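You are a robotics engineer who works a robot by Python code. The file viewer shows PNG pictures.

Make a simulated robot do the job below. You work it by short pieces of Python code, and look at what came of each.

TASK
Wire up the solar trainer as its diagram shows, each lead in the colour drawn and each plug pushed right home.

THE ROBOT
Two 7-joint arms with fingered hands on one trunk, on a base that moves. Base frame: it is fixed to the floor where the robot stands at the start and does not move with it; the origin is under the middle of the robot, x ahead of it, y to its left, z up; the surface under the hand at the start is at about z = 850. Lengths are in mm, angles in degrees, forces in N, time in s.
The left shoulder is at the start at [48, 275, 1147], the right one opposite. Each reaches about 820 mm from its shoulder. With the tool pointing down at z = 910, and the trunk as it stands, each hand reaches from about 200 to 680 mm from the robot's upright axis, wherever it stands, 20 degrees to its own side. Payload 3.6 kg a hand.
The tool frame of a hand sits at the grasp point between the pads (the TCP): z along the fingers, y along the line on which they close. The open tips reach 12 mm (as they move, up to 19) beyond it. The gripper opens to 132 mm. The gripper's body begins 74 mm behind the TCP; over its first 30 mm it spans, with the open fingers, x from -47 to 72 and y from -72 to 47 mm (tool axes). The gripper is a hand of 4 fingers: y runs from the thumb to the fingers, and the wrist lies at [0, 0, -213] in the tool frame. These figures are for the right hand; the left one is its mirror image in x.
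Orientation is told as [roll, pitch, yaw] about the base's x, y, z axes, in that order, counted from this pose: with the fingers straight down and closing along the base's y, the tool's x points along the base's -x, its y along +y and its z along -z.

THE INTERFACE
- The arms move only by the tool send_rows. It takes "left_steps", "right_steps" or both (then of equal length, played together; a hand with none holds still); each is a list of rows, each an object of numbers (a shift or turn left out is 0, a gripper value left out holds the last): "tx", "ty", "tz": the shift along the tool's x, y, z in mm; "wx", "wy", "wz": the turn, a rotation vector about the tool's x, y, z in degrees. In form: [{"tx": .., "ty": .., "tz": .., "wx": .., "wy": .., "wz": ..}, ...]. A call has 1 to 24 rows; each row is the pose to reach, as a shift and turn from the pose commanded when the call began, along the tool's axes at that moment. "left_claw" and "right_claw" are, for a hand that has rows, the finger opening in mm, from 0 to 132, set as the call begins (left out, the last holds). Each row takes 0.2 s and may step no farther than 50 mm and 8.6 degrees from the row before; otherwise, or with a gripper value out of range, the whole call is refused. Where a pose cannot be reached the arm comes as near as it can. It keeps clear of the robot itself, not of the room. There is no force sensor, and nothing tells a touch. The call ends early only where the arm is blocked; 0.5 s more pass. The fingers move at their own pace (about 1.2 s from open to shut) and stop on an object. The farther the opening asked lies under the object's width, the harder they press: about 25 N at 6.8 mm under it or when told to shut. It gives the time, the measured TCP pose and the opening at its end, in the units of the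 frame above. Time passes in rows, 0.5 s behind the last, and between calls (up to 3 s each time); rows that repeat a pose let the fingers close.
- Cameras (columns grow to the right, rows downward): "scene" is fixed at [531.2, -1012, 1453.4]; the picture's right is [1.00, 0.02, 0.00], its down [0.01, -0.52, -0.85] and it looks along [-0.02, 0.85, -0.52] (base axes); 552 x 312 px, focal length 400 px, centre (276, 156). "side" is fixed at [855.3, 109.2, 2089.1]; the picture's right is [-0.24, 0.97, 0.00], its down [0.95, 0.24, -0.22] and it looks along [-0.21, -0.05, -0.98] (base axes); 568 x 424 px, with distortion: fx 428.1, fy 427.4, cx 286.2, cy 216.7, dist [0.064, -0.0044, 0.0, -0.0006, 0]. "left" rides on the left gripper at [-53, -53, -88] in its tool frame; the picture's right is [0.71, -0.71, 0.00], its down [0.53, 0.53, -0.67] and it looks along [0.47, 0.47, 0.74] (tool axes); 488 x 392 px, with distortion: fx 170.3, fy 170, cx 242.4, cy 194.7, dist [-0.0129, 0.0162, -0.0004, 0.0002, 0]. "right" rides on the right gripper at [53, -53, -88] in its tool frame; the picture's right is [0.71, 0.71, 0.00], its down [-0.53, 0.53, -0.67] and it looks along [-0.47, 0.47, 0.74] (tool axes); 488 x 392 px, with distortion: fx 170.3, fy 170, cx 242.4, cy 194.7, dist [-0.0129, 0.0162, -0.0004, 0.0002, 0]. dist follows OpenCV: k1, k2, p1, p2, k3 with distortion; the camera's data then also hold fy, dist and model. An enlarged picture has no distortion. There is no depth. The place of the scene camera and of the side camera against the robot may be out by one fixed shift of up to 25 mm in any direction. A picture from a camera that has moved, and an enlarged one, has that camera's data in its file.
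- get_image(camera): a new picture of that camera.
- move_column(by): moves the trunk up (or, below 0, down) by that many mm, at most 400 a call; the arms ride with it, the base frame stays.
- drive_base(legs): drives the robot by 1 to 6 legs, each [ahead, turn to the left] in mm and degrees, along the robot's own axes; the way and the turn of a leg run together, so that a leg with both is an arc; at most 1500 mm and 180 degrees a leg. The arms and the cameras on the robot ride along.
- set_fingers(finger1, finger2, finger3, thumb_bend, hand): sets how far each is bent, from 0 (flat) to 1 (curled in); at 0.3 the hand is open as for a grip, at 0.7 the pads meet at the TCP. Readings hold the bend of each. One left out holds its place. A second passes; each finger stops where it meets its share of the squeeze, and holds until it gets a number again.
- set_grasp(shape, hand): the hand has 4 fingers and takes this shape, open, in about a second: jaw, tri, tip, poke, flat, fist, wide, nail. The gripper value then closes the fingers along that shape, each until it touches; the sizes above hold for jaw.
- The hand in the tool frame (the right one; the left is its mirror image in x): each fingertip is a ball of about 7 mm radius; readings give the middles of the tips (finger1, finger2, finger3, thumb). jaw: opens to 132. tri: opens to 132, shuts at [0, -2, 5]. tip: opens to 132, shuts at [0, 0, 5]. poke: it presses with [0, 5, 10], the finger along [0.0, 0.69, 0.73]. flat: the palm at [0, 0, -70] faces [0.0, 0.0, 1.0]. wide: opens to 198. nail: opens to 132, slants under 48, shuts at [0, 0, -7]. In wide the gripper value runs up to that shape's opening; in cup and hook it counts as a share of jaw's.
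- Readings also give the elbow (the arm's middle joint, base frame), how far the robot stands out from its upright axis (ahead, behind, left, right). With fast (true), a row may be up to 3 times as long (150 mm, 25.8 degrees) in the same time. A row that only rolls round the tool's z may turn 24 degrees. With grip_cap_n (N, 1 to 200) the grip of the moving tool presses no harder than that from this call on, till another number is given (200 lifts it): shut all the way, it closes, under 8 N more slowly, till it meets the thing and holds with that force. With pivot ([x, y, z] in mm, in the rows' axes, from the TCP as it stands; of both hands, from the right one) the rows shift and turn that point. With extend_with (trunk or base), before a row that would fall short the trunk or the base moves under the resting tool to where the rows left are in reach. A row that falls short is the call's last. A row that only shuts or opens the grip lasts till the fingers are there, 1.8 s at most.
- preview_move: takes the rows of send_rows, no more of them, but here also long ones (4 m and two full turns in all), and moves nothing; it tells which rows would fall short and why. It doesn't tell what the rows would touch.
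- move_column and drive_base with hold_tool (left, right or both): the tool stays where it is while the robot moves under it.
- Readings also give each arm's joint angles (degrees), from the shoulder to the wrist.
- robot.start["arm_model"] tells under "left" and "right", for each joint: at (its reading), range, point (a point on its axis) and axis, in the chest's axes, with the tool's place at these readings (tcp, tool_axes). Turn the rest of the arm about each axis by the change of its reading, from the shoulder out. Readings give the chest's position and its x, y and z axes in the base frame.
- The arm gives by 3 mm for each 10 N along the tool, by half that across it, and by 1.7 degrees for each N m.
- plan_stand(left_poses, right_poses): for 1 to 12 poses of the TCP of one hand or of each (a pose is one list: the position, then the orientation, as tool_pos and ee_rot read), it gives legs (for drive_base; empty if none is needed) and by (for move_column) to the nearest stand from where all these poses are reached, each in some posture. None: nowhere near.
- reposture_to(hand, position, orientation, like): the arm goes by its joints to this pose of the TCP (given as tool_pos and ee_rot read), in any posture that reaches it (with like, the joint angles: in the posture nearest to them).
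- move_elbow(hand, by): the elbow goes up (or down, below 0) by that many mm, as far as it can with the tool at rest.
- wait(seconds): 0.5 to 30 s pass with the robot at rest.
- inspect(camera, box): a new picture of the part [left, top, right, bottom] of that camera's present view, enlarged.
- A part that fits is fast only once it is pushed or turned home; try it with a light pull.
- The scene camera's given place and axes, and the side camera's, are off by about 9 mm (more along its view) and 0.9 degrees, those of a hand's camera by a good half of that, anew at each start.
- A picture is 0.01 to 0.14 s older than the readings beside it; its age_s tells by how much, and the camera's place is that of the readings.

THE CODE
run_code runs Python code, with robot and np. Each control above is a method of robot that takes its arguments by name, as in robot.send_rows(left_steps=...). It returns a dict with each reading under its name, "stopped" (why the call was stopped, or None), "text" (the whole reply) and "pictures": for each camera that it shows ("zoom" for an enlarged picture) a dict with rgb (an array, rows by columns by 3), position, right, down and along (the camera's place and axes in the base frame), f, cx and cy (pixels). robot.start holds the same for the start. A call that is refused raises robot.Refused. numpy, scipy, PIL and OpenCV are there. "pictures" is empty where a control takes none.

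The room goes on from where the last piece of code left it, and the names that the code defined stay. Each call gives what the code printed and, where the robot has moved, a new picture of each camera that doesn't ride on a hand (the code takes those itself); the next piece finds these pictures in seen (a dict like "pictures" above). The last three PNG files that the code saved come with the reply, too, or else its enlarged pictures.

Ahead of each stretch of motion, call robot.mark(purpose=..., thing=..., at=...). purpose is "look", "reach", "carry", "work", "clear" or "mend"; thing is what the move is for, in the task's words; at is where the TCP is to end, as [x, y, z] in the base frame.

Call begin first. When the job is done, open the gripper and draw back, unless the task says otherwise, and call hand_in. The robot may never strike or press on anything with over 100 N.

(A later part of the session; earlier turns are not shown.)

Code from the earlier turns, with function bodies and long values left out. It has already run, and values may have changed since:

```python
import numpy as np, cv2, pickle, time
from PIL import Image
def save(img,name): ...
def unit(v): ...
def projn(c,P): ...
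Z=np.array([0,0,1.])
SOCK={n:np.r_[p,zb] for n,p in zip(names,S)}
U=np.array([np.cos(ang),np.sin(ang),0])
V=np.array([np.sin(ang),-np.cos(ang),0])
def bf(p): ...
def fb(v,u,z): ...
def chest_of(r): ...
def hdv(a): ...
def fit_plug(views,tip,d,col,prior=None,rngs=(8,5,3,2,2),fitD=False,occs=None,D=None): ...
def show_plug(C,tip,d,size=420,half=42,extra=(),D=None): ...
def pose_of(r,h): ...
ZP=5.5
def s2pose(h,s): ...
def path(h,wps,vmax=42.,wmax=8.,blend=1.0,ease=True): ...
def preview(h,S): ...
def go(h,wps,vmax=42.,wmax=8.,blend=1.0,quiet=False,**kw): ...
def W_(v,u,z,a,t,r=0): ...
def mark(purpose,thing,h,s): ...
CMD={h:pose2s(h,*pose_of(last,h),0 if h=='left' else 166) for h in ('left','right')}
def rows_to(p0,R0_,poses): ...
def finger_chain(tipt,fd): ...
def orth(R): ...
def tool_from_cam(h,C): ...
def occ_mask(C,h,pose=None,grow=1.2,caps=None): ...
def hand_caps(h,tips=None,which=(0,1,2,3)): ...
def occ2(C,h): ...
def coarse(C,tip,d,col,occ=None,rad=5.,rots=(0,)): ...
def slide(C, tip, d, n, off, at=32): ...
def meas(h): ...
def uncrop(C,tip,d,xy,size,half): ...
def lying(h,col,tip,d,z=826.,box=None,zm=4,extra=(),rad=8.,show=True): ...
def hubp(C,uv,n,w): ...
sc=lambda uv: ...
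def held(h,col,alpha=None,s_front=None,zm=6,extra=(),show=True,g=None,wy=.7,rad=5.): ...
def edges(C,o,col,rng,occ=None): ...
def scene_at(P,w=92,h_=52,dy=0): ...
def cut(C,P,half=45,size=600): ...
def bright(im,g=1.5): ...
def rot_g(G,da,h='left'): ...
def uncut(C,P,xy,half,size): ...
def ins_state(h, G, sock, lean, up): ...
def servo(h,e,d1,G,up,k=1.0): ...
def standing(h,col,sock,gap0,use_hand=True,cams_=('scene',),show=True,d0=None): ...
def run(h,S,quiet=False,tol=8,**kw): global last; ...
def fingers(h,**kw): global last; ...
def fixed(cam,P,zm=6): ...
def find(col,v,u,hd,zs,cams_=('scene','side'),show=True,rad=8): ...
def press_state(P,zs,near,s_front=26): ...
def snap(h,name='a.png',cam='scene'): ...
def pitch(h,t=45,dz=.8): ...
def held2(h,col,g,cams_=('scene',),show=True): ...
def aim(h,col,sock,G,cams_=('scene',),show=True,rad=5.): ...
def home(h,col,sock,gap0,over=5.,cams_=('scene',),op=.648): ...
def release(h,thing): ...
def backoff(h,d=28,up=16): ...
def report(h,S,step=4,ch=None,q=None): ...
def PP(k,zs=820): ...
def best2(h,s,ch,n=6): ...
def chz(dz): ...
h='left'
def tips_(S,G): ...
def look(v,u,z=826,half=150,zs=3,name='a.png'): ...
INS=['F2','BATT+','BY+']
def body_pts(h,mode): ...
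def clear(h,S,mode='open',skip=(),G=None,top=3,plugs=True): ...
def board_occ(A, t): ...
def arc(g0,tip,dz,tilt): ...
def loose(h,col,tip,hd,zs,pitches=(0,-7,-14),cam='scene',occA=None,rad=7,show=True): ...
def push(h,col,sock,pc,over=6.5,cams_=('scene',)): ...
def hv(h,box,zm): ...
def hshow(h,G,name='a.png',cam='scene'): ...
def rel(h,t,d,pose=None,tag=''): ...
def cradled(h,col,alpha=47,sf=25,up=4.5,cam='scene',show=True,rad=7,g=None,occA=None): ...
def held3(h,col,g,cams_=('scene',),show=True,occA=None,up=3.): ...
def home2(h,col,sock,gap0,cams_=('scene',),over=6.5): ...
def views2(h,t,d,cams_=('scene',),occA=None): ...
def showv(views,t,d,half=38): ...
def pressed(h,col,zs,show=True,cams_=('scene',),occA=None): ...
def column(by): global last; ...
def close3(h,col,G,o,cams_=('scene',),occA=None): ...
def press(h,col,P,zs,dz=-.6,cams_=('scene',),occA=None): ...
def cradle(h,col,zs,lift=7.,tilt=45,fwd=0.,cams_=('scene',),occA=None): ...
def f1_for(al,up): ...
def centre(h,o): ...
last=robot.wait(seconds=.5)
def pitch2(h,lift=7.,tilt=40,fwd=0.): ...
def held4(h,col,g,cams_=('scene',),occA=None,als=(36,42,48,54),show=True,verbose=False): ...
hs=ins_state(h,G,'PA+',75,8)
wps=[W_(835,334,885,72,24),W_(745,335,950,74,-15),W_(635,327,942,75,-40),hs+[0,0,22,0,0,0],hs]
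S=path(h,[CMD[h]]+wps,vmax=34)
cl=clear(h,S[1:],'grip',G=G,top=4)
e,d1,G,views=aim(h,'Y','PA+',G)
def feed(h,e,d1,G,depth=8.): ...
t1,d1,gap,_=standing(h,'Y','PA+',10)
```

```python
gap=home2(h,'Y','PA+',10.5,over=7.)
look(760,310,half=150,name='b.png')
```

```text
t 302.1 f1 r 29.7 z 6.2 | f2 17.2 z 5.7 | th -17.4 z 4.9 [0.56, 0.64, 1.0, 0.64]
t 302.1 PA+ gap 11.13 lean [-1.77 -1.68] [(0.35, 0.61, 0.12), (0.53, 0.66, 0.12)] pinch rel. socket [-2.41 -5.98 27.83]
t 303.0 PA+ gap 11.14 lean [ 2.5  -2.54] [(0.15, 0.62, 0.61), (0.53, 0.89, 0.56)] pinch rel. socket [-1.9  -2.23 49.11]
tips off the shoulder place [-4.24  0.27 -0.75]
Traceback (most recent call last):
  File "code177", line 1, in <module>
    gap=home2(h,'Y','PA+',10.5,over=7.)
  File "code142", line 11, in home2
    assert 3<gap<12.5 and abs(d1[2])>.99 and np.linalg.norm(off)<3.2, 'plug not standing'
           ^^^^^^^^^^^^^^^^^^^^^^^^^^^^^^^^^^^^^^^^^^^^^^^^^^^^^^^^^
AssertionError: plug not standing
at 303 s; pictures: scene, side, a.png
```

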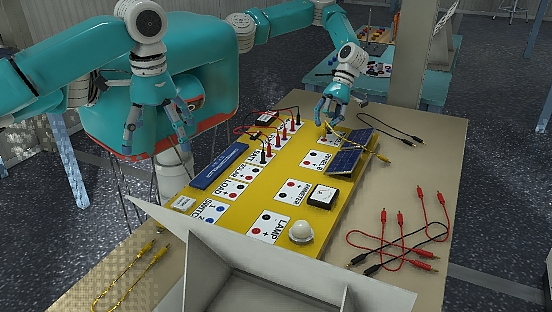

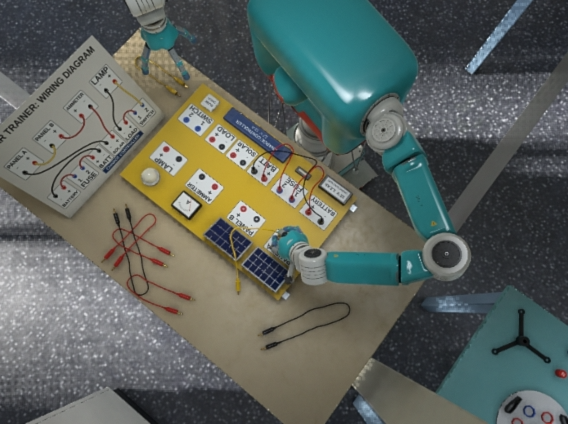

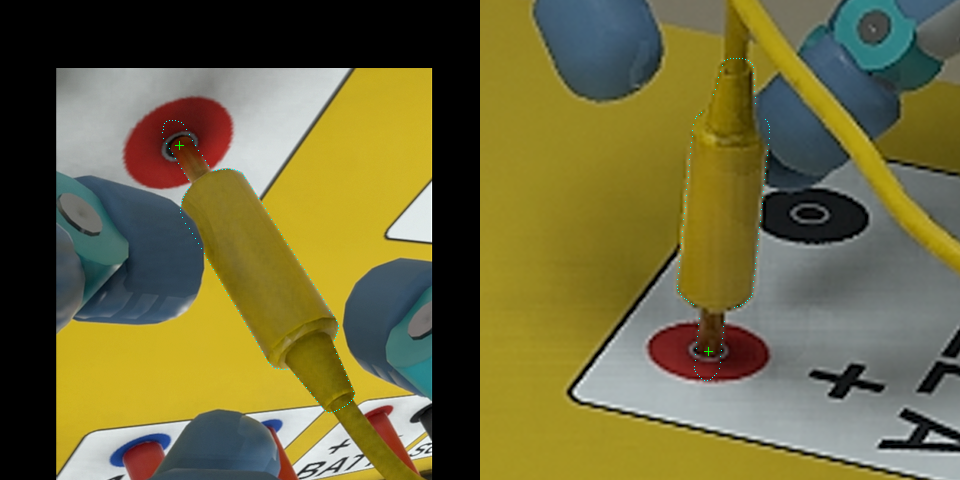

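```python
def home_b(h,col,sock,t1,d1,p,R,over=7.,cams_=('scene',)):
    pc=p+R[:,2]*ZP; off=pc-(t1-d1*(48+6.8)); print('tips off the shoulder place',bf(off))
    assert np.linalg.norm(off)<8
    if np.linalg.norm(off)>2.6:
        s=CMD[h].copy(); s[:3]-=off*.75; run(h,[s],quiet=True); pc=pc-off*.75
    fingers(h,finger2=.695,thumb_bend=.695)
    t1,d1,gap,_=push(h,col,sock,pc,over,cams_)
    if sock not in INS: INS.append(sock)
    return gap
def home2(h,col,sock,gap0,cams_=('scene',),over=7.):
    fingers(h,finger1=.57,finger2=.648,thumb_bend=.648)
    t1,d1,gap,(p,R)=standing(h,col,sock,gap0,cams_=cams_)
    assert 3<gap<12.5 and abs(d1[2])>.99, 'plug not standing'
    pc=p+R[:,2]*ZP; top=t1-d1*(48+6.8); top[:2]=top[:2]*.6+SOCK[sock][:2]*.4
    s1=CMD[h].copy(); s1[:3]+=top-pc+Z*.6; s1[5]=0
    a=CMD[h]*.5+s1*.5; a[5]=CMD[h][5]*.6
    run(h,[a,s1],quiet=True)
    t1,d1,gap,(p,R)=standing(h,col,sock,gap,cams_=cams_,d0=d1); i0=np.array(Image.open('a.png'))
    assert 3<gap<12.5 and abs(d1[2])>.99, 'plug not standing'
    gap=home_b(h,col,sock,t1,d1,p,R,over,cams_); i1=np.array(Image.open('a.png'))
    save(cv2.resize(np.vstack([i0,i1]),None,fx=.75,fy=.75,interpolation=cv2.INTER_AREA),'a.png')
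    return gap
t1,d1,gap,(p,R)=standing(h,'Y','PA+',11,d0=unit(-Z-V*.04+U*.04))
gap=home_b(h,'Y','PA+',t1,d1,p,R)
look(760,310,half=150,name='b.png')
```

```text
t 303.0 PA+ gap 11.16 lean [ 2.63 -2.55] [(0.2, 0.61, 0.67), (0.53, 0.89, 0.56)] pinch rel. socket [-1.9  -2.23 49.11]
tips off the shoulder place [-4.33  0.27 -0.77]
t 304.5 f1 r 29.7 z 6.2 | f2 8.6 z 5.5 | th -8.7 z 6.0 [0.56, 0.69, 1.0, 0.69]
t 306.8 at [589.8 326.9 889.2] [ 75.6 -38.1   0.4] err [-0.4  2.2 -0.3] q [ 64  90 -75 117 -52  51  22]
t 306.8 PA+ gap -0.07 lean [0.37 0.31] [(0.01, 0.57, 0.26), (0.05, 0.83, 0.0)] pinch rel. socket [-0.33  0.98 38.91]
at 307 s; pictures: scene, side, a.png, b.png
```

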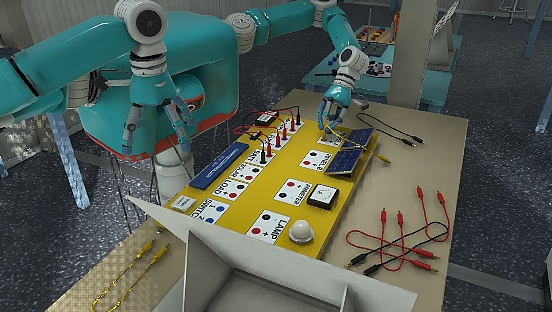

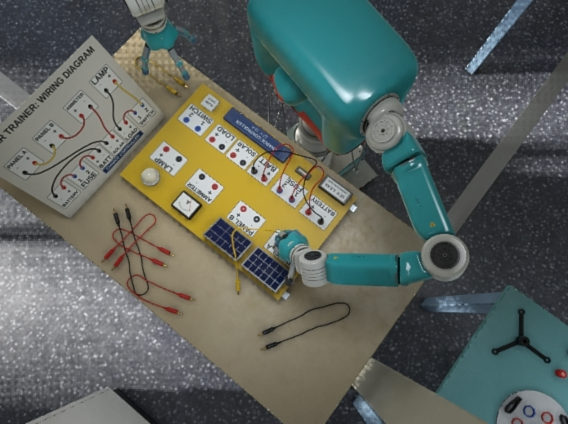

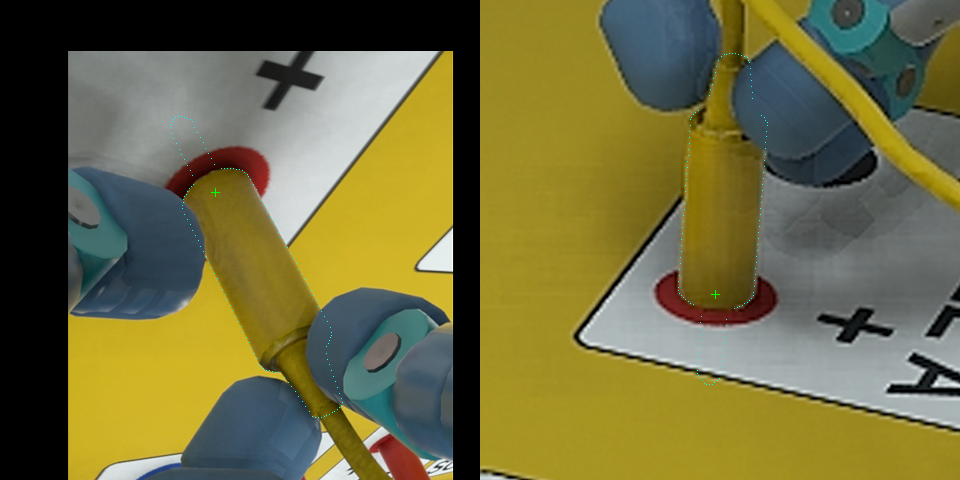

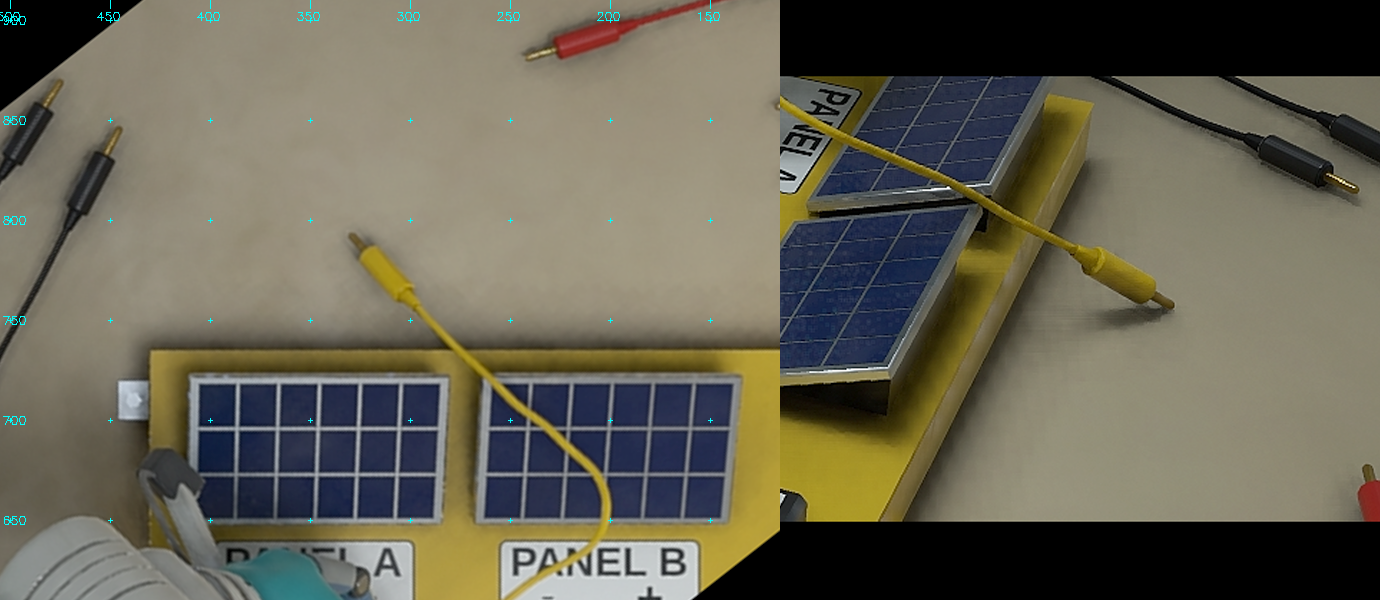

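```python
def find3(col,v,u,z,hd,pt,cams_=('scene','side'),show=True):
    tip=fb(v,u,z); d=hdv(hd)*np.cos(np.radians(pt))+Z*np.sin(np.radians(pt)); views=[fixed(c,tip-d*26) for c in cams_]
    cs=[]
    for C in views:
        t0,d0=coarse(C,tip,d,col,None,rad=9,rots=(-15,-10,-5,0,5,10,15)); cs.append((t0,d0))
    def tr(k):
        A=np.zeros((3,3)); b=np.zeros(3)
        for C,(t0,d0) in zip(views,cs):
            r=unit(t0-d0*k-C['position']); M=np.eye(3)-np.outer(r,r); A+=M; b+=M@C['position']
        return np.linalg.solve(A,b)
    a,b=tr(16),tr(48); d0=unit(a-b); t0=(a+b)/2+d0*32
    t1,d1,q=fit_plug(views,t0,d0,col,rngs=(6,4,3,2,2))
    print('found tip',bf(t1),'heading %.1f pitch %.1f'%(np.degrees(np.arctan2(d1@U,d1@V)),np.degrees(np.arcsin(d1[2]))),q,'axis at 42',bf(t1-d1*42))
    if show: save(bright(np.hstack([show_plug(C,t1,d1,size=360,half=48) for C in views]),1.2),'b.png')
    return t1,d1
P=find3('Y',794,330,822,43,-28)
def air_state(h,P,near,al=42,up=3.5,sf=25):
    t,d=P; hd=np.degrees(np.arctan2(d@U,d@V)); hd+=360*round((near-hd)/360); pt=np.degrees(np.arcsin(d[2]))
    n=unit(Z-d*d[2]); return np.r_[t-d*(16+sf)-n*up,hd,al+pt,0]
for al in (36,40,44):
    g=air_state(h,P,60,al); print(al,bf(g[:3]).round(1),g[3:].round(1),clear(h,[g],'open'),best2(h,g,chest_of(last))[2].round())
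```

```text
found tip [793.42 329.51 820.61] heading 38.1 pitch -35.3 [(0.94, 1.0, 0.64), (1.0, 1.0, 0.81)] axis at 42 [766.42 308.35 844.85]
36 [765.5 307.6 841.4] [38.1  0.7  0. ] [(5.0, 'board', 0, 'c4'), (8.3, 'pan2', 0, 'c3'), (14.4, 'table', 0, 'c5')] 38.0
40 [765.5 307.6 841.4] [38.1  4.7  0. ] [(4.3, 'board', 0, 'c4'), (6.2, 'pan2', 0, 'c3'), (14.4, 'table', 0, 'c5')] 39.0
44 [765.5 307.6 841.4] [38.1  8.7  0. ] [(3.6, 'board', 0, 'c4'), (4.2, 'pan2', 0, 'c3'), (14.4, 'table', 0, 'c5')] 39.0
at 307 s; pictures: b.png
```

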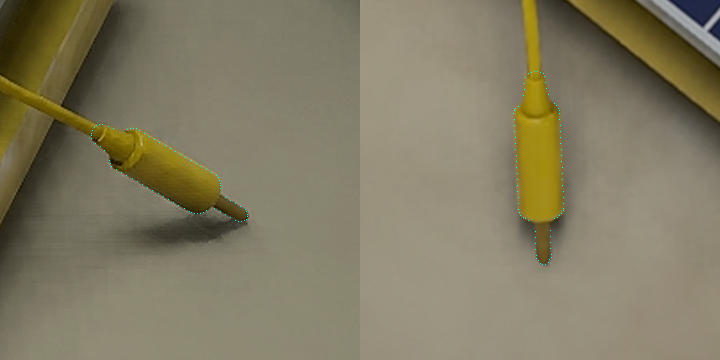

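```python
g=air_state(h,P,60,36,3.5,24); hov=g+np.r_[V*3+Z*30,0,0,0]
wps=[backoff(h,30,16),W_(700,365,945,56,-16),hov+np.r_[V*2+U*6+Z*26,2,-2,0],hov]
S=path(h,[CMD[h]]+wps); _=report(h,S,0); cl=clear(h,S[2:],'open'); print(preview(h,S),cl)
assert cl[0][0]>8
release(h,'yellow plug in PANEL A +')
mark('reach','other plug of the yellow lead, for PANEL B -',h,hov)
go(h,wps)
def air(h,col,P,cams_=('scene',),zs=820,show=True):
    tip,d=P; C0=dict(robot.get_image(camera=h)['pictures'][h]); c=projn(C0,tip-d*26)
    B=hv(h,[c[0]-50,c[1]-60,c[0]+50,c[1]+60],4.8); views=[B]; occs=[occ2(B,h)]; p,R=pose_of(last,h); caps=hand_caps(h)
    for cam in cams_:
        A=fixed(cam,tip-d*26); front=[cp for cp in caps if np.linalg.norm(p+R@cp[1]-A['position'])<np.linalg.norm(tip-d*35-A['position'])+3]
        views.append(A); occs.append(occ_mask(A,h,pose=(p,R),grow=1.0,caps=front) if front else None)
    t0,d0=coarse(B,tip,d,col,occs[0],rad=5,rots=(-6,-3,0,3,6))
    t1,d1,q=fit_plug(views,t0,d0,col,prior=lambda t,d_:np.r_[(t[2]-tip[2])/1.5,(d_[2]-d[2])/.08],occs=occs,rngs=(6,4,3,2,2))
    print('air: moved',bf(t1-tip),'heading %.1f pitch %.1f'%(np.degrees(np.arctan2(d1@U,d1@V)),np.degrees(np.arcsin(d1[2]))),q)
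    if show: showv(views,t1,d1,44)
    return t1,d1
P=air(h,'Y',P)
```

```text
rows 9 max err 0.0 min margin 30
every row is in reach [(20.2, 'pan2', 6, 'c4'), (24.7, 'board', 6, 'c5'), (30.5, 'pan1', 0, 'c2')]
t 307.7 f1 r 37.6 z 4.9 | f2 16.5 z 4.8 | th -16.8 z 5.4 [0.51, 0.64, 1.0, 0.64]
t 310.0 at [769.4 308.7 870. ] [38.1  0.3  0.3] err [ 0.2  0.6 -0.8] q [ 84  55 -82  75 -84  81  -2]
air: moved [-0.66  0.35 -0.18] heading 38.1 pitch -35.5 [(1.0, 0.86, 0.82), (0.61, 0.95, 0.71)]
at 310 s; pictures: scene, side, a.png
```

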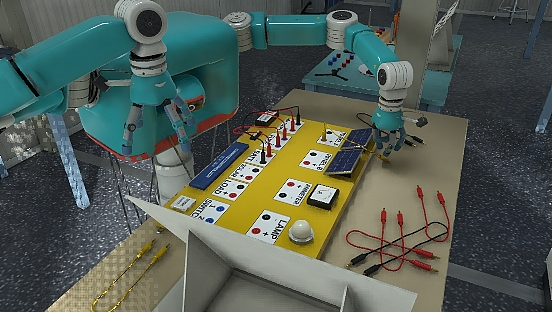

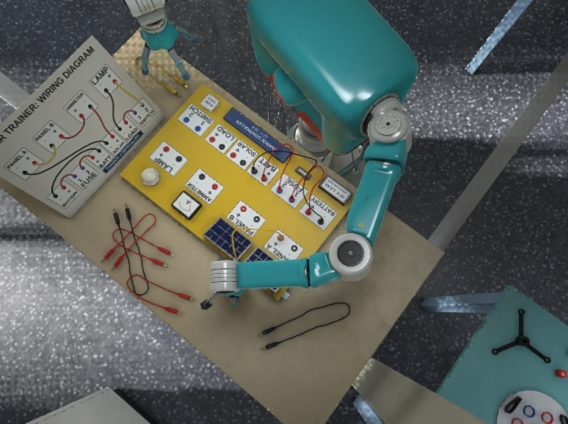

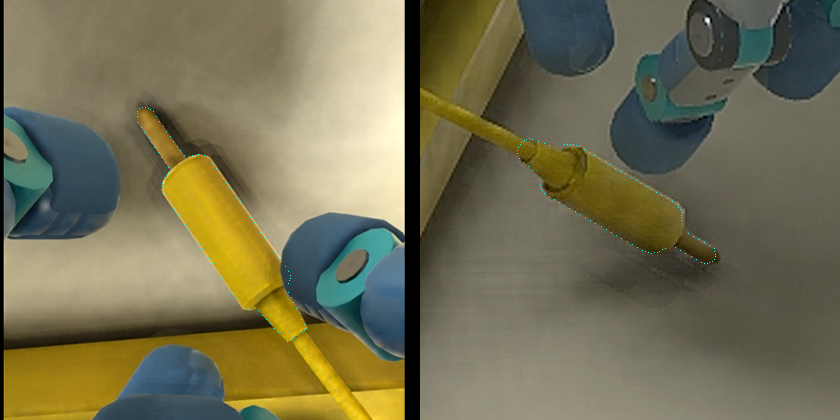

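```python
g=air_state(h,P,CMD[h][3],36,4.,24); g[:3]+=(CMD[h]-meas(h))[:3]*[1,1,.3]; print(clear(h,[g],'open'))
go(h,[g],vmax=12)
def inhand(h,col,P,cams_=('scene',),occA=None,show=True,rad=4):
    views,occs=views2(h,*P,cams_,occA); t0,d0=coarse(views[0],P[0],P[1],col,occs[0],rad=rad,rots=(-6,-3,0,3,6))
    t1,d1,q=fit_plug(views,t0,d0,col,prior=lambda t,d_:np.r_[(t-P[0])/2.,(d_-P[1])/.1],occs=occs,rngs=(5,4,3,2))
    G,o=rel(h,t1,d1,tag=str(q))
    if show: showv(views,t1,d1)
    return G,o
G,o=inhand(h,'Y',P)
```

```text
[(4.4, 'board', 0, 'c4'), (8.1, 'pan2', 0, 'c3'), (13.7, 'table', 0, 'c5')]
t 311.1 at [765.2 307.7 838.1] [38.2  0.3  0.3] err [ 0.1 -0.1 -2.6] q [ 81  54 -83  75 -86  78  -1]
[(0.61, 0.74, 0.57), (0.11, 0.28, 0.5)] t 311.1 al 37.3 side 0.5 sf 24.1 up 5.8 y -0.2 sep 33.3 r1 37.6
at 311 s; pictures: scene, side, a.png
```

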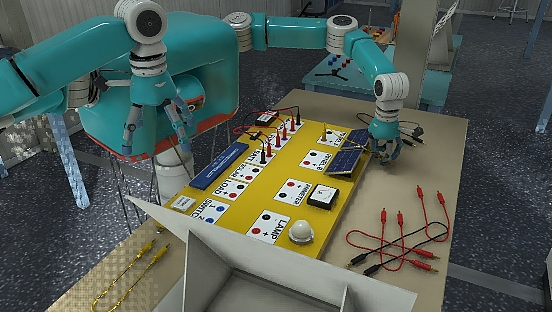

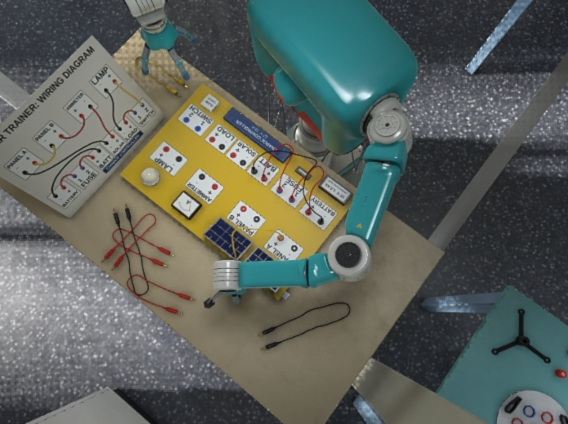

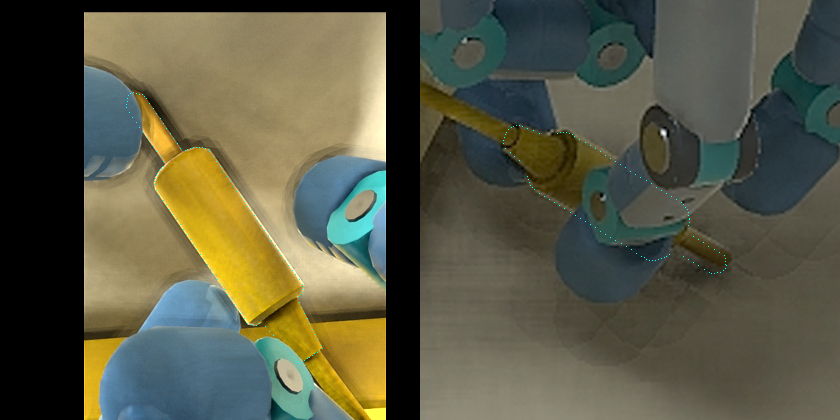

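```python
fingers(h,finger2=.679,thumb_bend=.679)
p,R=pose_of(last,h); G,o=inhand(h,'Y',(p+R@G[0],R@G[1]))
assert o['up']>2.5 and o['sep']>20.5
s=CMD[h]+np.r_[hdv(CMD[h][3])*7+Z*15,0,9,0]; print(clear(h,[s],'cradle'))
go(h,[s],vmax=8)
G,o=held4(h,'Y',rot_g(G,4,h),als=(36,42,48))
```

```text
t 312.0 f1 r 37.6 z 4.9 | f2 12.8 z 6.0 | th -11.7 z 6.2 [0.51, 0.67, 1.0, 0.67]
[(0.61, 0.77, 0.6), (0.17, 0.31, 0.43)] t 312.0 al 37.7 side 0.6 sf 23.6 up 6.5 y -0.9 sep 24.5 r1 37.6
[(13.9, 'pan2', 0, 'c3'), (18.0, 'board', 0, 'c5'), (28.7, 'table', 0, 'c5')]
t 313.1 at [770.6 312.9 853.7] [38.1  9.5  0.3] err [ 0.   0.8 -2. ] q [ 84  56 -85  82 -93  78   7]
grip [(0.86, 0.81, 0.51), (1.0, 0.47, 0.71)] t 313.1 al 35.4 side -3.5 sf 24.0 up 4.6 y -0.3 sep 24.5 r1 37.6
at 313 s; pictures: scene, side, a.png
```

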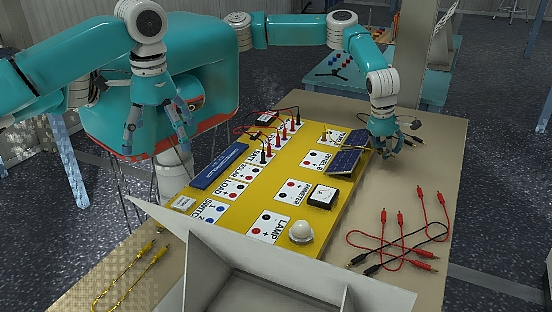

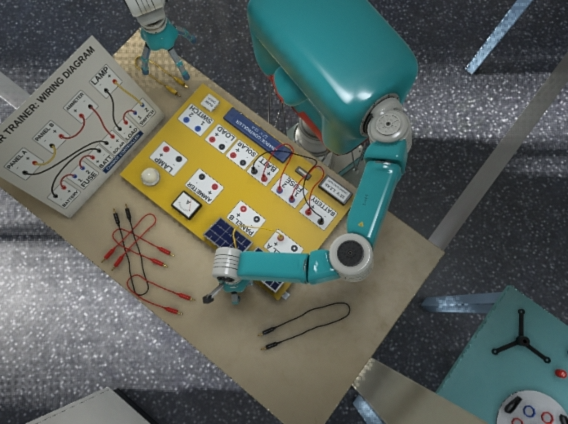

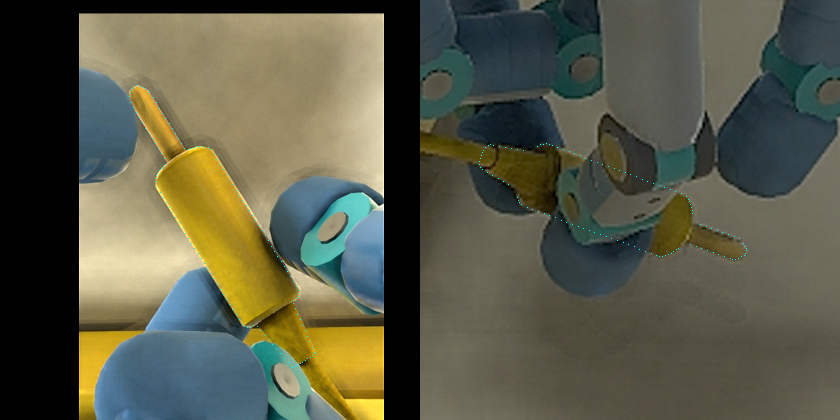

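```python
fingers(h,finger1=.607); G,o=held4(h,'Y',rot_g(G,7,h),als=(38,44,50))
assert o['up']>.8
fingers(h,finger2=.683,thumb_bend=.683); G,o=held4(h,'Y',G,als=(40,45,50))
```

```text
t 313.9 f1 r 24.2 z 5.6 | f2 12.8 z 6.0 | th -11.7 z 6.2 [0.6, 0.67, 1.0, 0.67]
grip [(0.81, 0.68, 0.2), (0.7, 0.5, 0.69)] t 313.9 al 43.2 side -4.9 sf 23.4 up 4.1 y -0.4 sep 24.5 r1 24.2
t 315.0 f1 r 24.2 z 5.6 | f2 10.4 z 5.2 | th -9.9 z 4.7 [0.6, 0.68, 1.0, 0.67]
grip [(0.83, 0.57, 0.25), (0.8, 0.49, 0.8)] t 315.0 al 46.1 side -6.2 sf 23.9 up 4.2 y 0.4 sep 20.3 r1 24.2
at 315 s; pictures: scene, side, a.png
```

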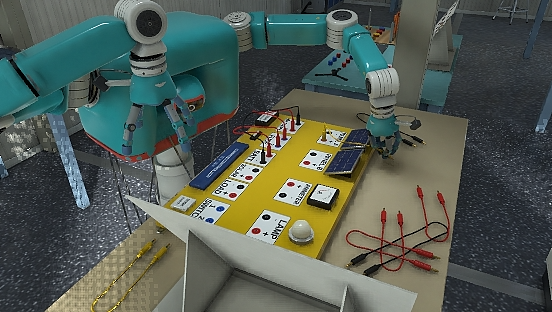

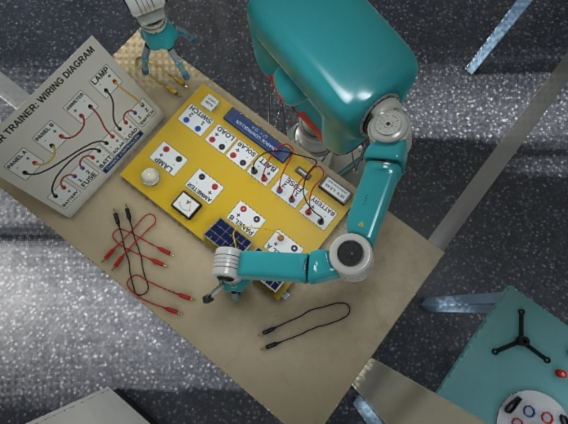

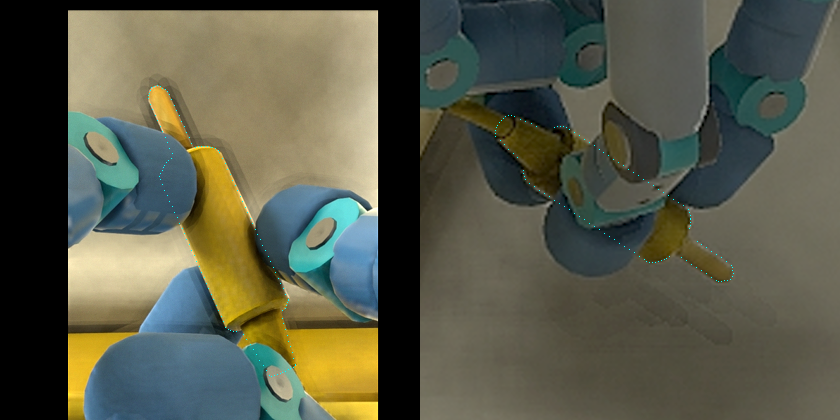

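```python
hs=ins_state(h,G,'PB-',14,8); print(bf(hs[:3]),hs[3:])
wps=[W_(778,310,900,36,2),W_(730,280,1000,24,-28),W_(625,235,1000,14,-44),hs+[0,0,26,0,0,0],hs]
S=path(h,[CMD[h]]+wps,vmax=36); _=report(h,S,0); cl=clear(h,S,'grip',G=G,top=4); print(preview(h,S),cl)
assert cl[0][0]>5
mark('carry','yellow lead to PANEL B -',h,hs)
go(h,wps,vmax=36)
e,d1,G,views=aim(h,'Y','PB-',G); _=rel(h,SOCK['PB-']+e,d1)
look(570,260,z=880,half=130,name='b.png')
```

```text
[585.98 233.68 897.22] [ 14.   -43.88   6.16]
rows 13 max err 0.0 min margin 12
every row is in reach [(8.0, 'board', 12, 'pin'), (20.7, 'pan0', 12, 'c0'), (23.9, 'pan2', 12, 'cam'), (29.6, 'pan1', 12, 'c0')]
t 318.2 at [587.1 234.7 896.6] [ 14.1 -43.9   6.1] err [ 1.1  1.  -0.7] q [ 76  49 -73  80 -52 100 -13]
t 318.2 pnp [0.2 0.4 0.7] 10 | tip-socket [-0.26  1.04  7.21] lean [-0.9  0.2] [(0.56, 0.15, 0.45), (1.0, 0.45, 0.76)] | in hand [-30.   -3.4  31.3] shift [0.3 0.2 0.6] off [-3.1  0.3 -2.8]
 t 318.2 al 46.9 side -5.7 sf 24.0 up 3.4 y 0.5 sep 20.3 r1 24.2
at 318 s; pictures: scene, side, a.png, b.png
```

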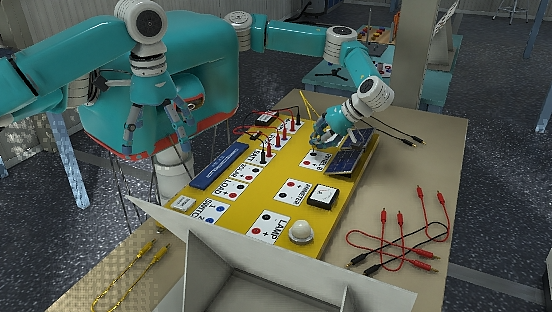

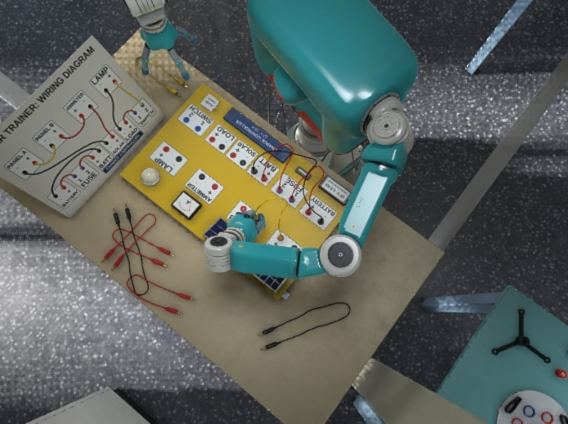

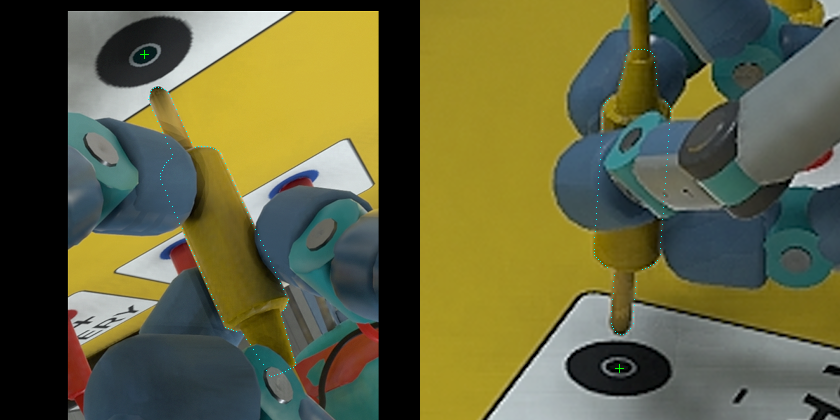

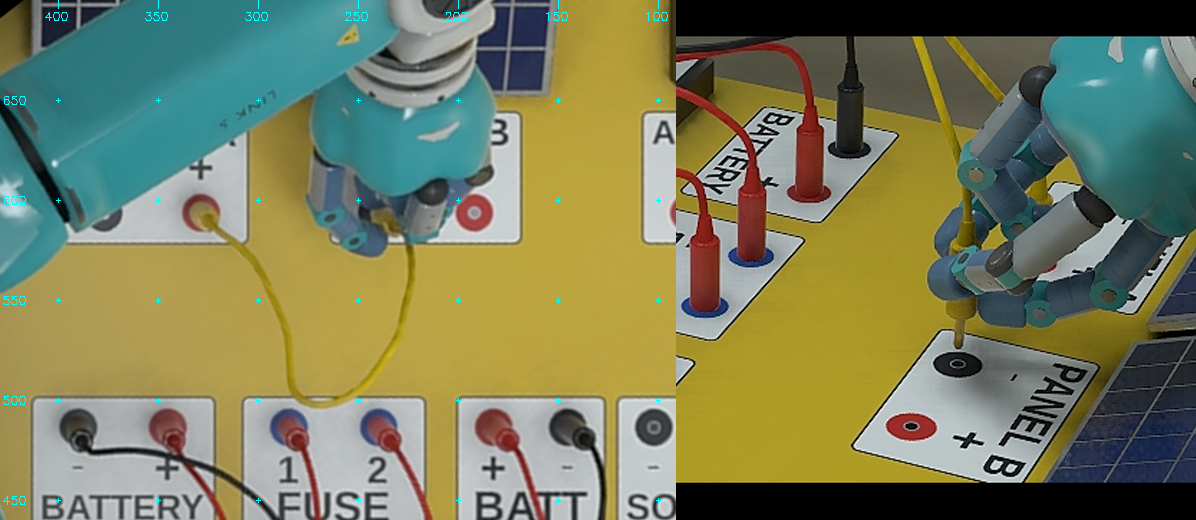

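```python
mark('work','yellow plug into PANEL B -',h,hs-[0,0,15,0,0,0])
feed(h,e,d1,G,depth=7.5); t1,d1,gap,_=standing(h,'Y','PB-',10)
assert gap<11.6
gap=home2(h,'Y','PB-',gap)
```

```text
t 319.7 at [585.9 234.4 881.5] [ 14.  -43.4   5.8] err [ 0.3  1.7 -0.9] q [ 75  48 -74  79 -54  99 -13]
t 319.7 PB- gap 11.42 lean [-0.42 -1.48] [(0.23, 0.23, 0.33), (0.45, 0.46, 0.88)] pinch rel. socket [-4.33 -2.1  31.88]
t 320.6 f1 r 30.5 z 5.3 | f2 16.8 z 5.8 | th -17.1 z 4.8 [0.56, 0.64, 1.0, 0.64]
t 320.6 PB- gap 11.70 lean [-0.92 -1.09] [(0.39, 0.34, 0.31), (0.45, 0.32, 0.82)] pinch rel. socket [-4.45 -2.2  31.82]
t 321.4 PB- gap 11.48 lean [-0.51 -1.17] [(0.53, 0.34, 0.74), (0.45, 0.54, 0.24)] pinch rel. socket [-0.58 -0.52 51.79]
tips off the shoulder place [-0.04  0.57  1.52]
t 322.2 f1 r 30.5 z 5.3 | f2 8.4 z 5.0 | th -8.0 z 6.3 [0.56, 0.69, 1.0, 0.69]
t 324.5 at [590.4 236.1 888.6] [ 14.2 -43.4   0.1] err [0.2 1.2 0.1] q [ 74  51 -71  81 -53  96 -17]
t 324.5 PB- gap -0.14 lean [0.62 0.08] [(0.0, 0.35, 0.42), (0.0, 0.62, 0.0)] pinch rel. socket [ 0.22  0.33 38.18]
at 324 s; pictures: scene, side, a.png
```

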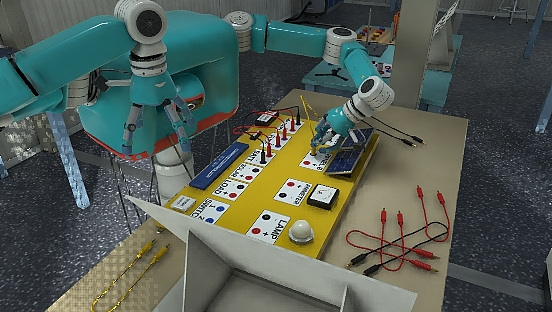

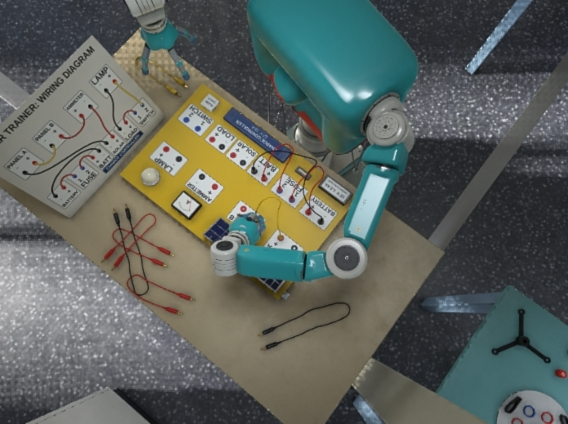

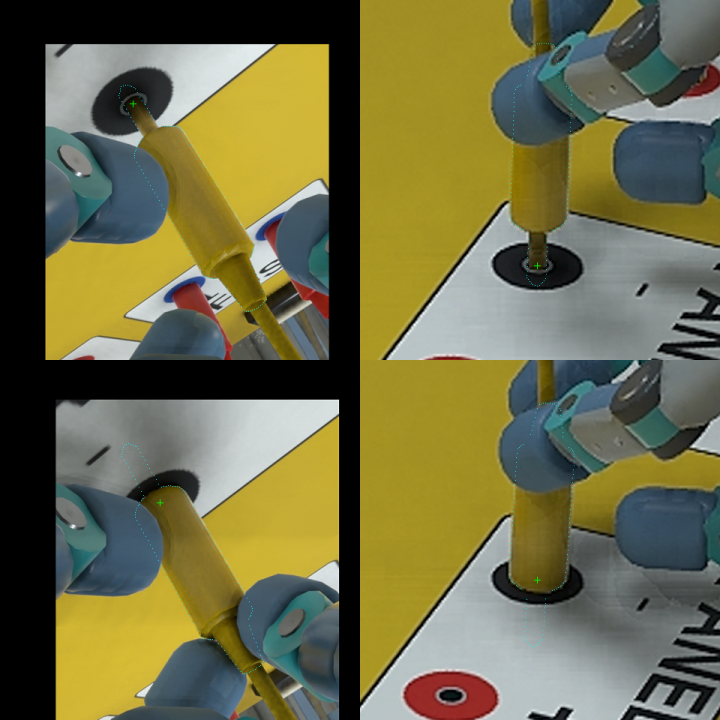

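```python
P=find('K',843,446,-32,820)
assert np.linalg.norm(bf(P[0])[:2]-[843,446])<6
P=(np.r_[P[0][:2],826],unit([P[1][0],P[1][1],0])); P0=P
g=press_state(P,820,0); hov=g+[0,0,24,0,0,0]
wps=[backoff(h,26,24),W_(700,330,945,-5,-20),hov+np.r_[-V*12-U*18+Z*36,4,-4,0],hov]
S=path(h,[CMD[h]]+wps); _=report(h,S,0); cl=clear(h,S[1:],'open',skip=('PB-',)); print(preview(h,S),cl)
assert cl[0][0]>6
release(h,'yellow plug in PANEL B -')
mark('reach','black lead for PANEL A - to SOLAR -',h,hov)
go(h,wps)
P=lying(h,'K',*P0,z=826,rad=4)
```

```text
found tip [846.96 444.88 825.9 ] heading -27.6 pitch -0.1 mid z 826.0 [(0.73, 1.0, 0.87), (0.74, 1.0, 0.95)]
rows 10 max err 0.0 min margin 17
every row is in reach [(18.7, 'pan1', 0, 'c2'), (19.3, 'pan2', 0, 'c1'), (24.7, 'pan0', 0, 'c2')]
t 325.4 f1 r 38.0 z 5.0 | f2 16.1 z 6.0 | th -17.4 z 5.1 [0.51, 0.64, 1.0, 0.64]
t 328.0 at [810.4 465.4 850.6] [-27.6   4.8  -0. ] err [ 0.7  1.1 -2.1] q [ 71  68 -72  67 -86  77 -90]
lying: moved [-0.1   0.58 -0.14] heading -27.2 (was -27.6) [(0.79, 0.48, 0.3)]
at 328 s; pictures: scene, side, b.png, a.png
```

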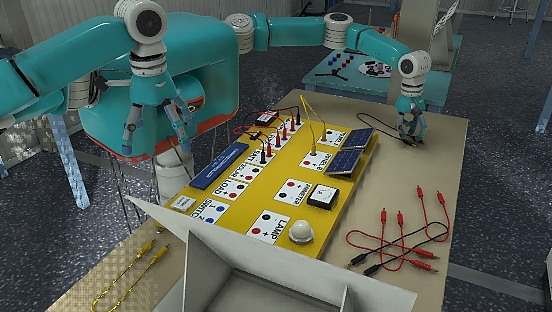

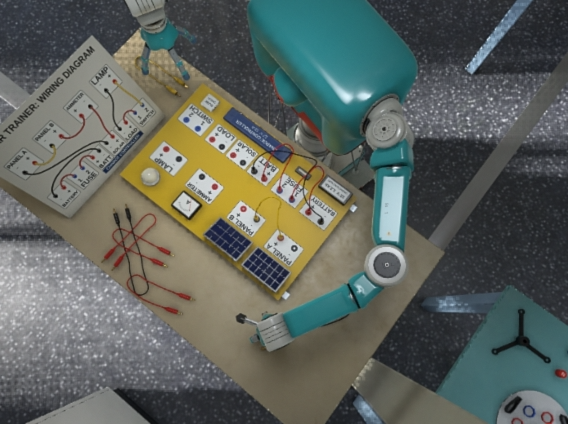

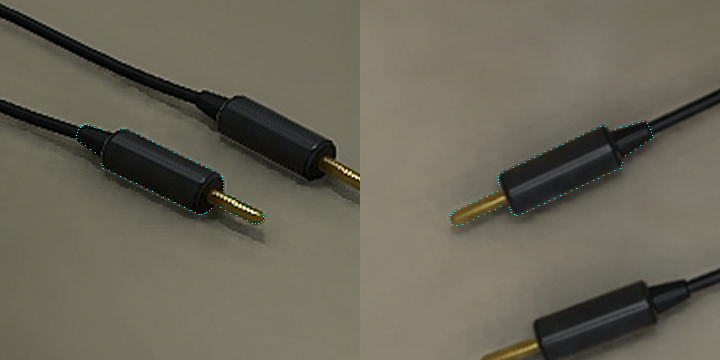

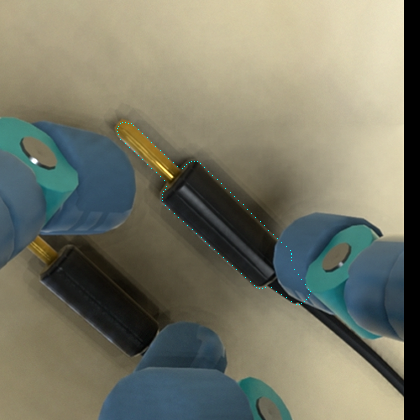

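```python
def press(h,col,P,zs,zt=8.3,cams_=('scene',),occA=None,sf=26.5):
    tgt=press_state(P,zs,CMD[h][3],sf); err=(CMD[h]-meas(h))[:3]; tgt[:2]+=err[:2]*.85; tgt[2]=zs+zt+np.clip(err[2],-2.5,2.5)*.85
    a=tgt.copy(); a[2]+=7.2
    run(h,list(path(h,[CMD[h],a],vmax=14))+[a*.5+tgt*.5,tgt])
    return pressed(h,col,zs,cams_=cams_,occA=occA)
G,o=press(h,'K',P,820)
```

```text
t 329.3 at [808.6 466.2 830. ] [-27.3   4.8  -0.2] err [ 0.2  2.3 -0. ] q [ 69  67 -72  67 -87  75 -89]
pressed(14) [(0.17, 0.82, 0.4), (0.13, 0.5, 0.69)] t 329.3 al 20.1 side -2.8 sf 27.9 up 2.4 y 3.9 sep 33.5 r1 38.0
at 329 s; pictures: scene, side, a.png
```

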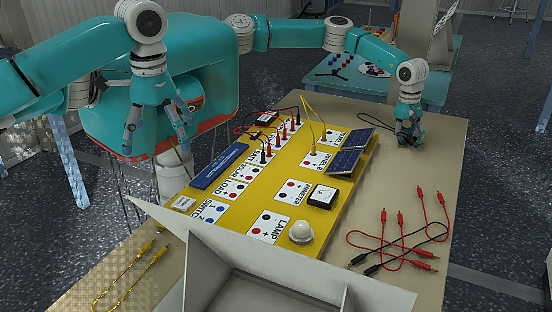

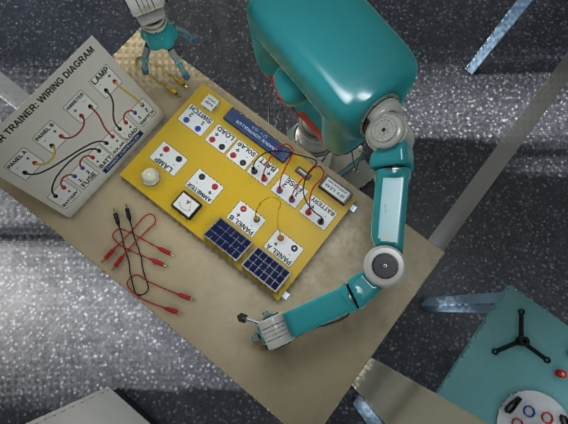

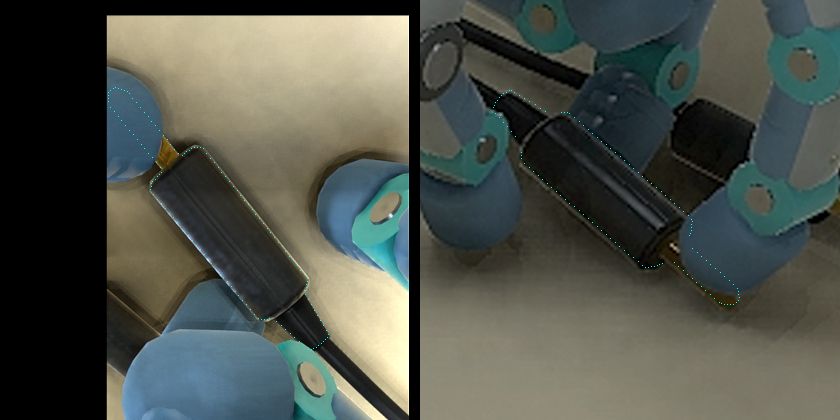

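```python
def centre(h,o,dz=0.):
    s=CMD[h].copy(); p,R=s2pose(h,s); yv=R[:,1].copy(); yv[2]=0; sh=unit(yv)*o['y']*.9
    c=s[:3]+hdv(s[3])*37; n=s[:3]+sh; dv=c-n; hd=np.degrees(np.arctan2(dv@U,dv@V)); s[3]+=(hd-s[3]+180)%360-180; s[:3]=n+Z*dz; s[4]-=np.degrees(dz/38)
    run(h,[s])
centre(h,o,-1.5); G,o=pressed(h,'K',820)
assert o['up']>2.5 and abs(o['y'])<2.6
fingers(h,finger2=.678,thumb_bend=.678); G,o=pressed(h,'K',820)
```

```text
t 330.1 at [809.2 468.6 827.7] [-32.4   7.1  -0.1] err [-0.8  1.5 -0.8] q [ 68  68 -71  68 -86  72 -95]
pressed(14) [(0.12, 0.51, 0.86), (0.32, 0.75, 0.62)] t 330.1 al 20.6 side 2.7 sf 27.7 up 3.4 y 0.4 sep 33.4 r1 38.0
t 331.4 f1 r 38.0 z 5.0 | f2 12.0 z 4.1 | th -11.1 z 4.8 [0.51, 0.68, 1.0, 0.66]
pressed(14) [(0.04, 0.31, 0.89), (0.0, 0.23, 0.0)] t 331.4 al 18.4 side 8.2 sf 28.0 up 2.4 y -1.9 sep 23.1 r1 38.0
at 333 s; pictures: scene, side, a.png
```

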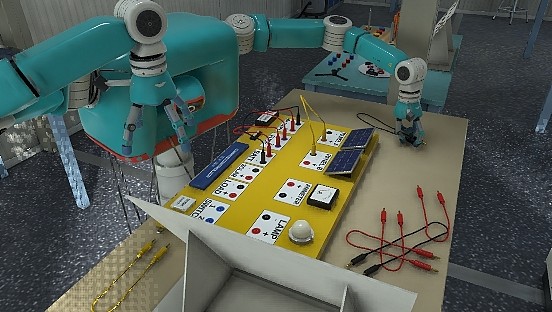

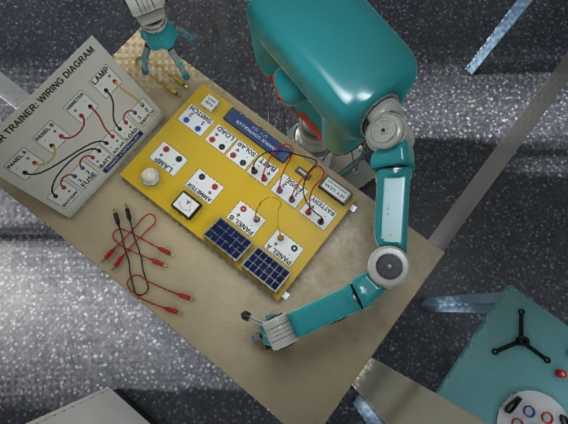

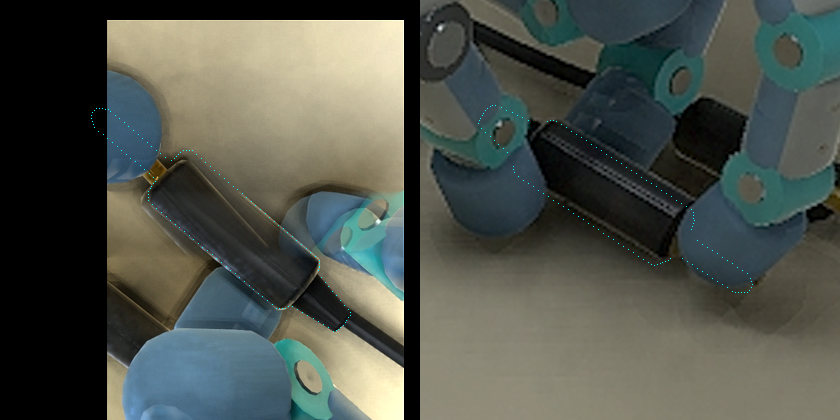

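```python
last=robot.wait(seconds=.5); print(last['clock'],last['left_fingertips'],last['left_bend'],bf(meas(h)[:3]))
i1=snap(h,None); G,o=pressed(h,'K',820); i0=np.array(Image.open('a.png')); save(np.vstack([i0[:,:800],i1]),'a.png')
```

```text
335.0 [[-38.0, 0.7, 5.0], [0.5, 12.2, 6.4], [-17.0, -0.2, -39.1], [-0.2, -11.5, 5.9]] [0.51, 0.66, 1.0, 0.68] [810.04 467.96 827.64]
pressed(0) [(0.04, 0.82, 0.77), (0.36, 0.6, 0.0)] t 335.0 al 7.4 side 5.7 sf 29.3 up -2.1 y 4.0 sep 23.7 r1 38.0
at 335 s; pictures: scene, side, a.png
```

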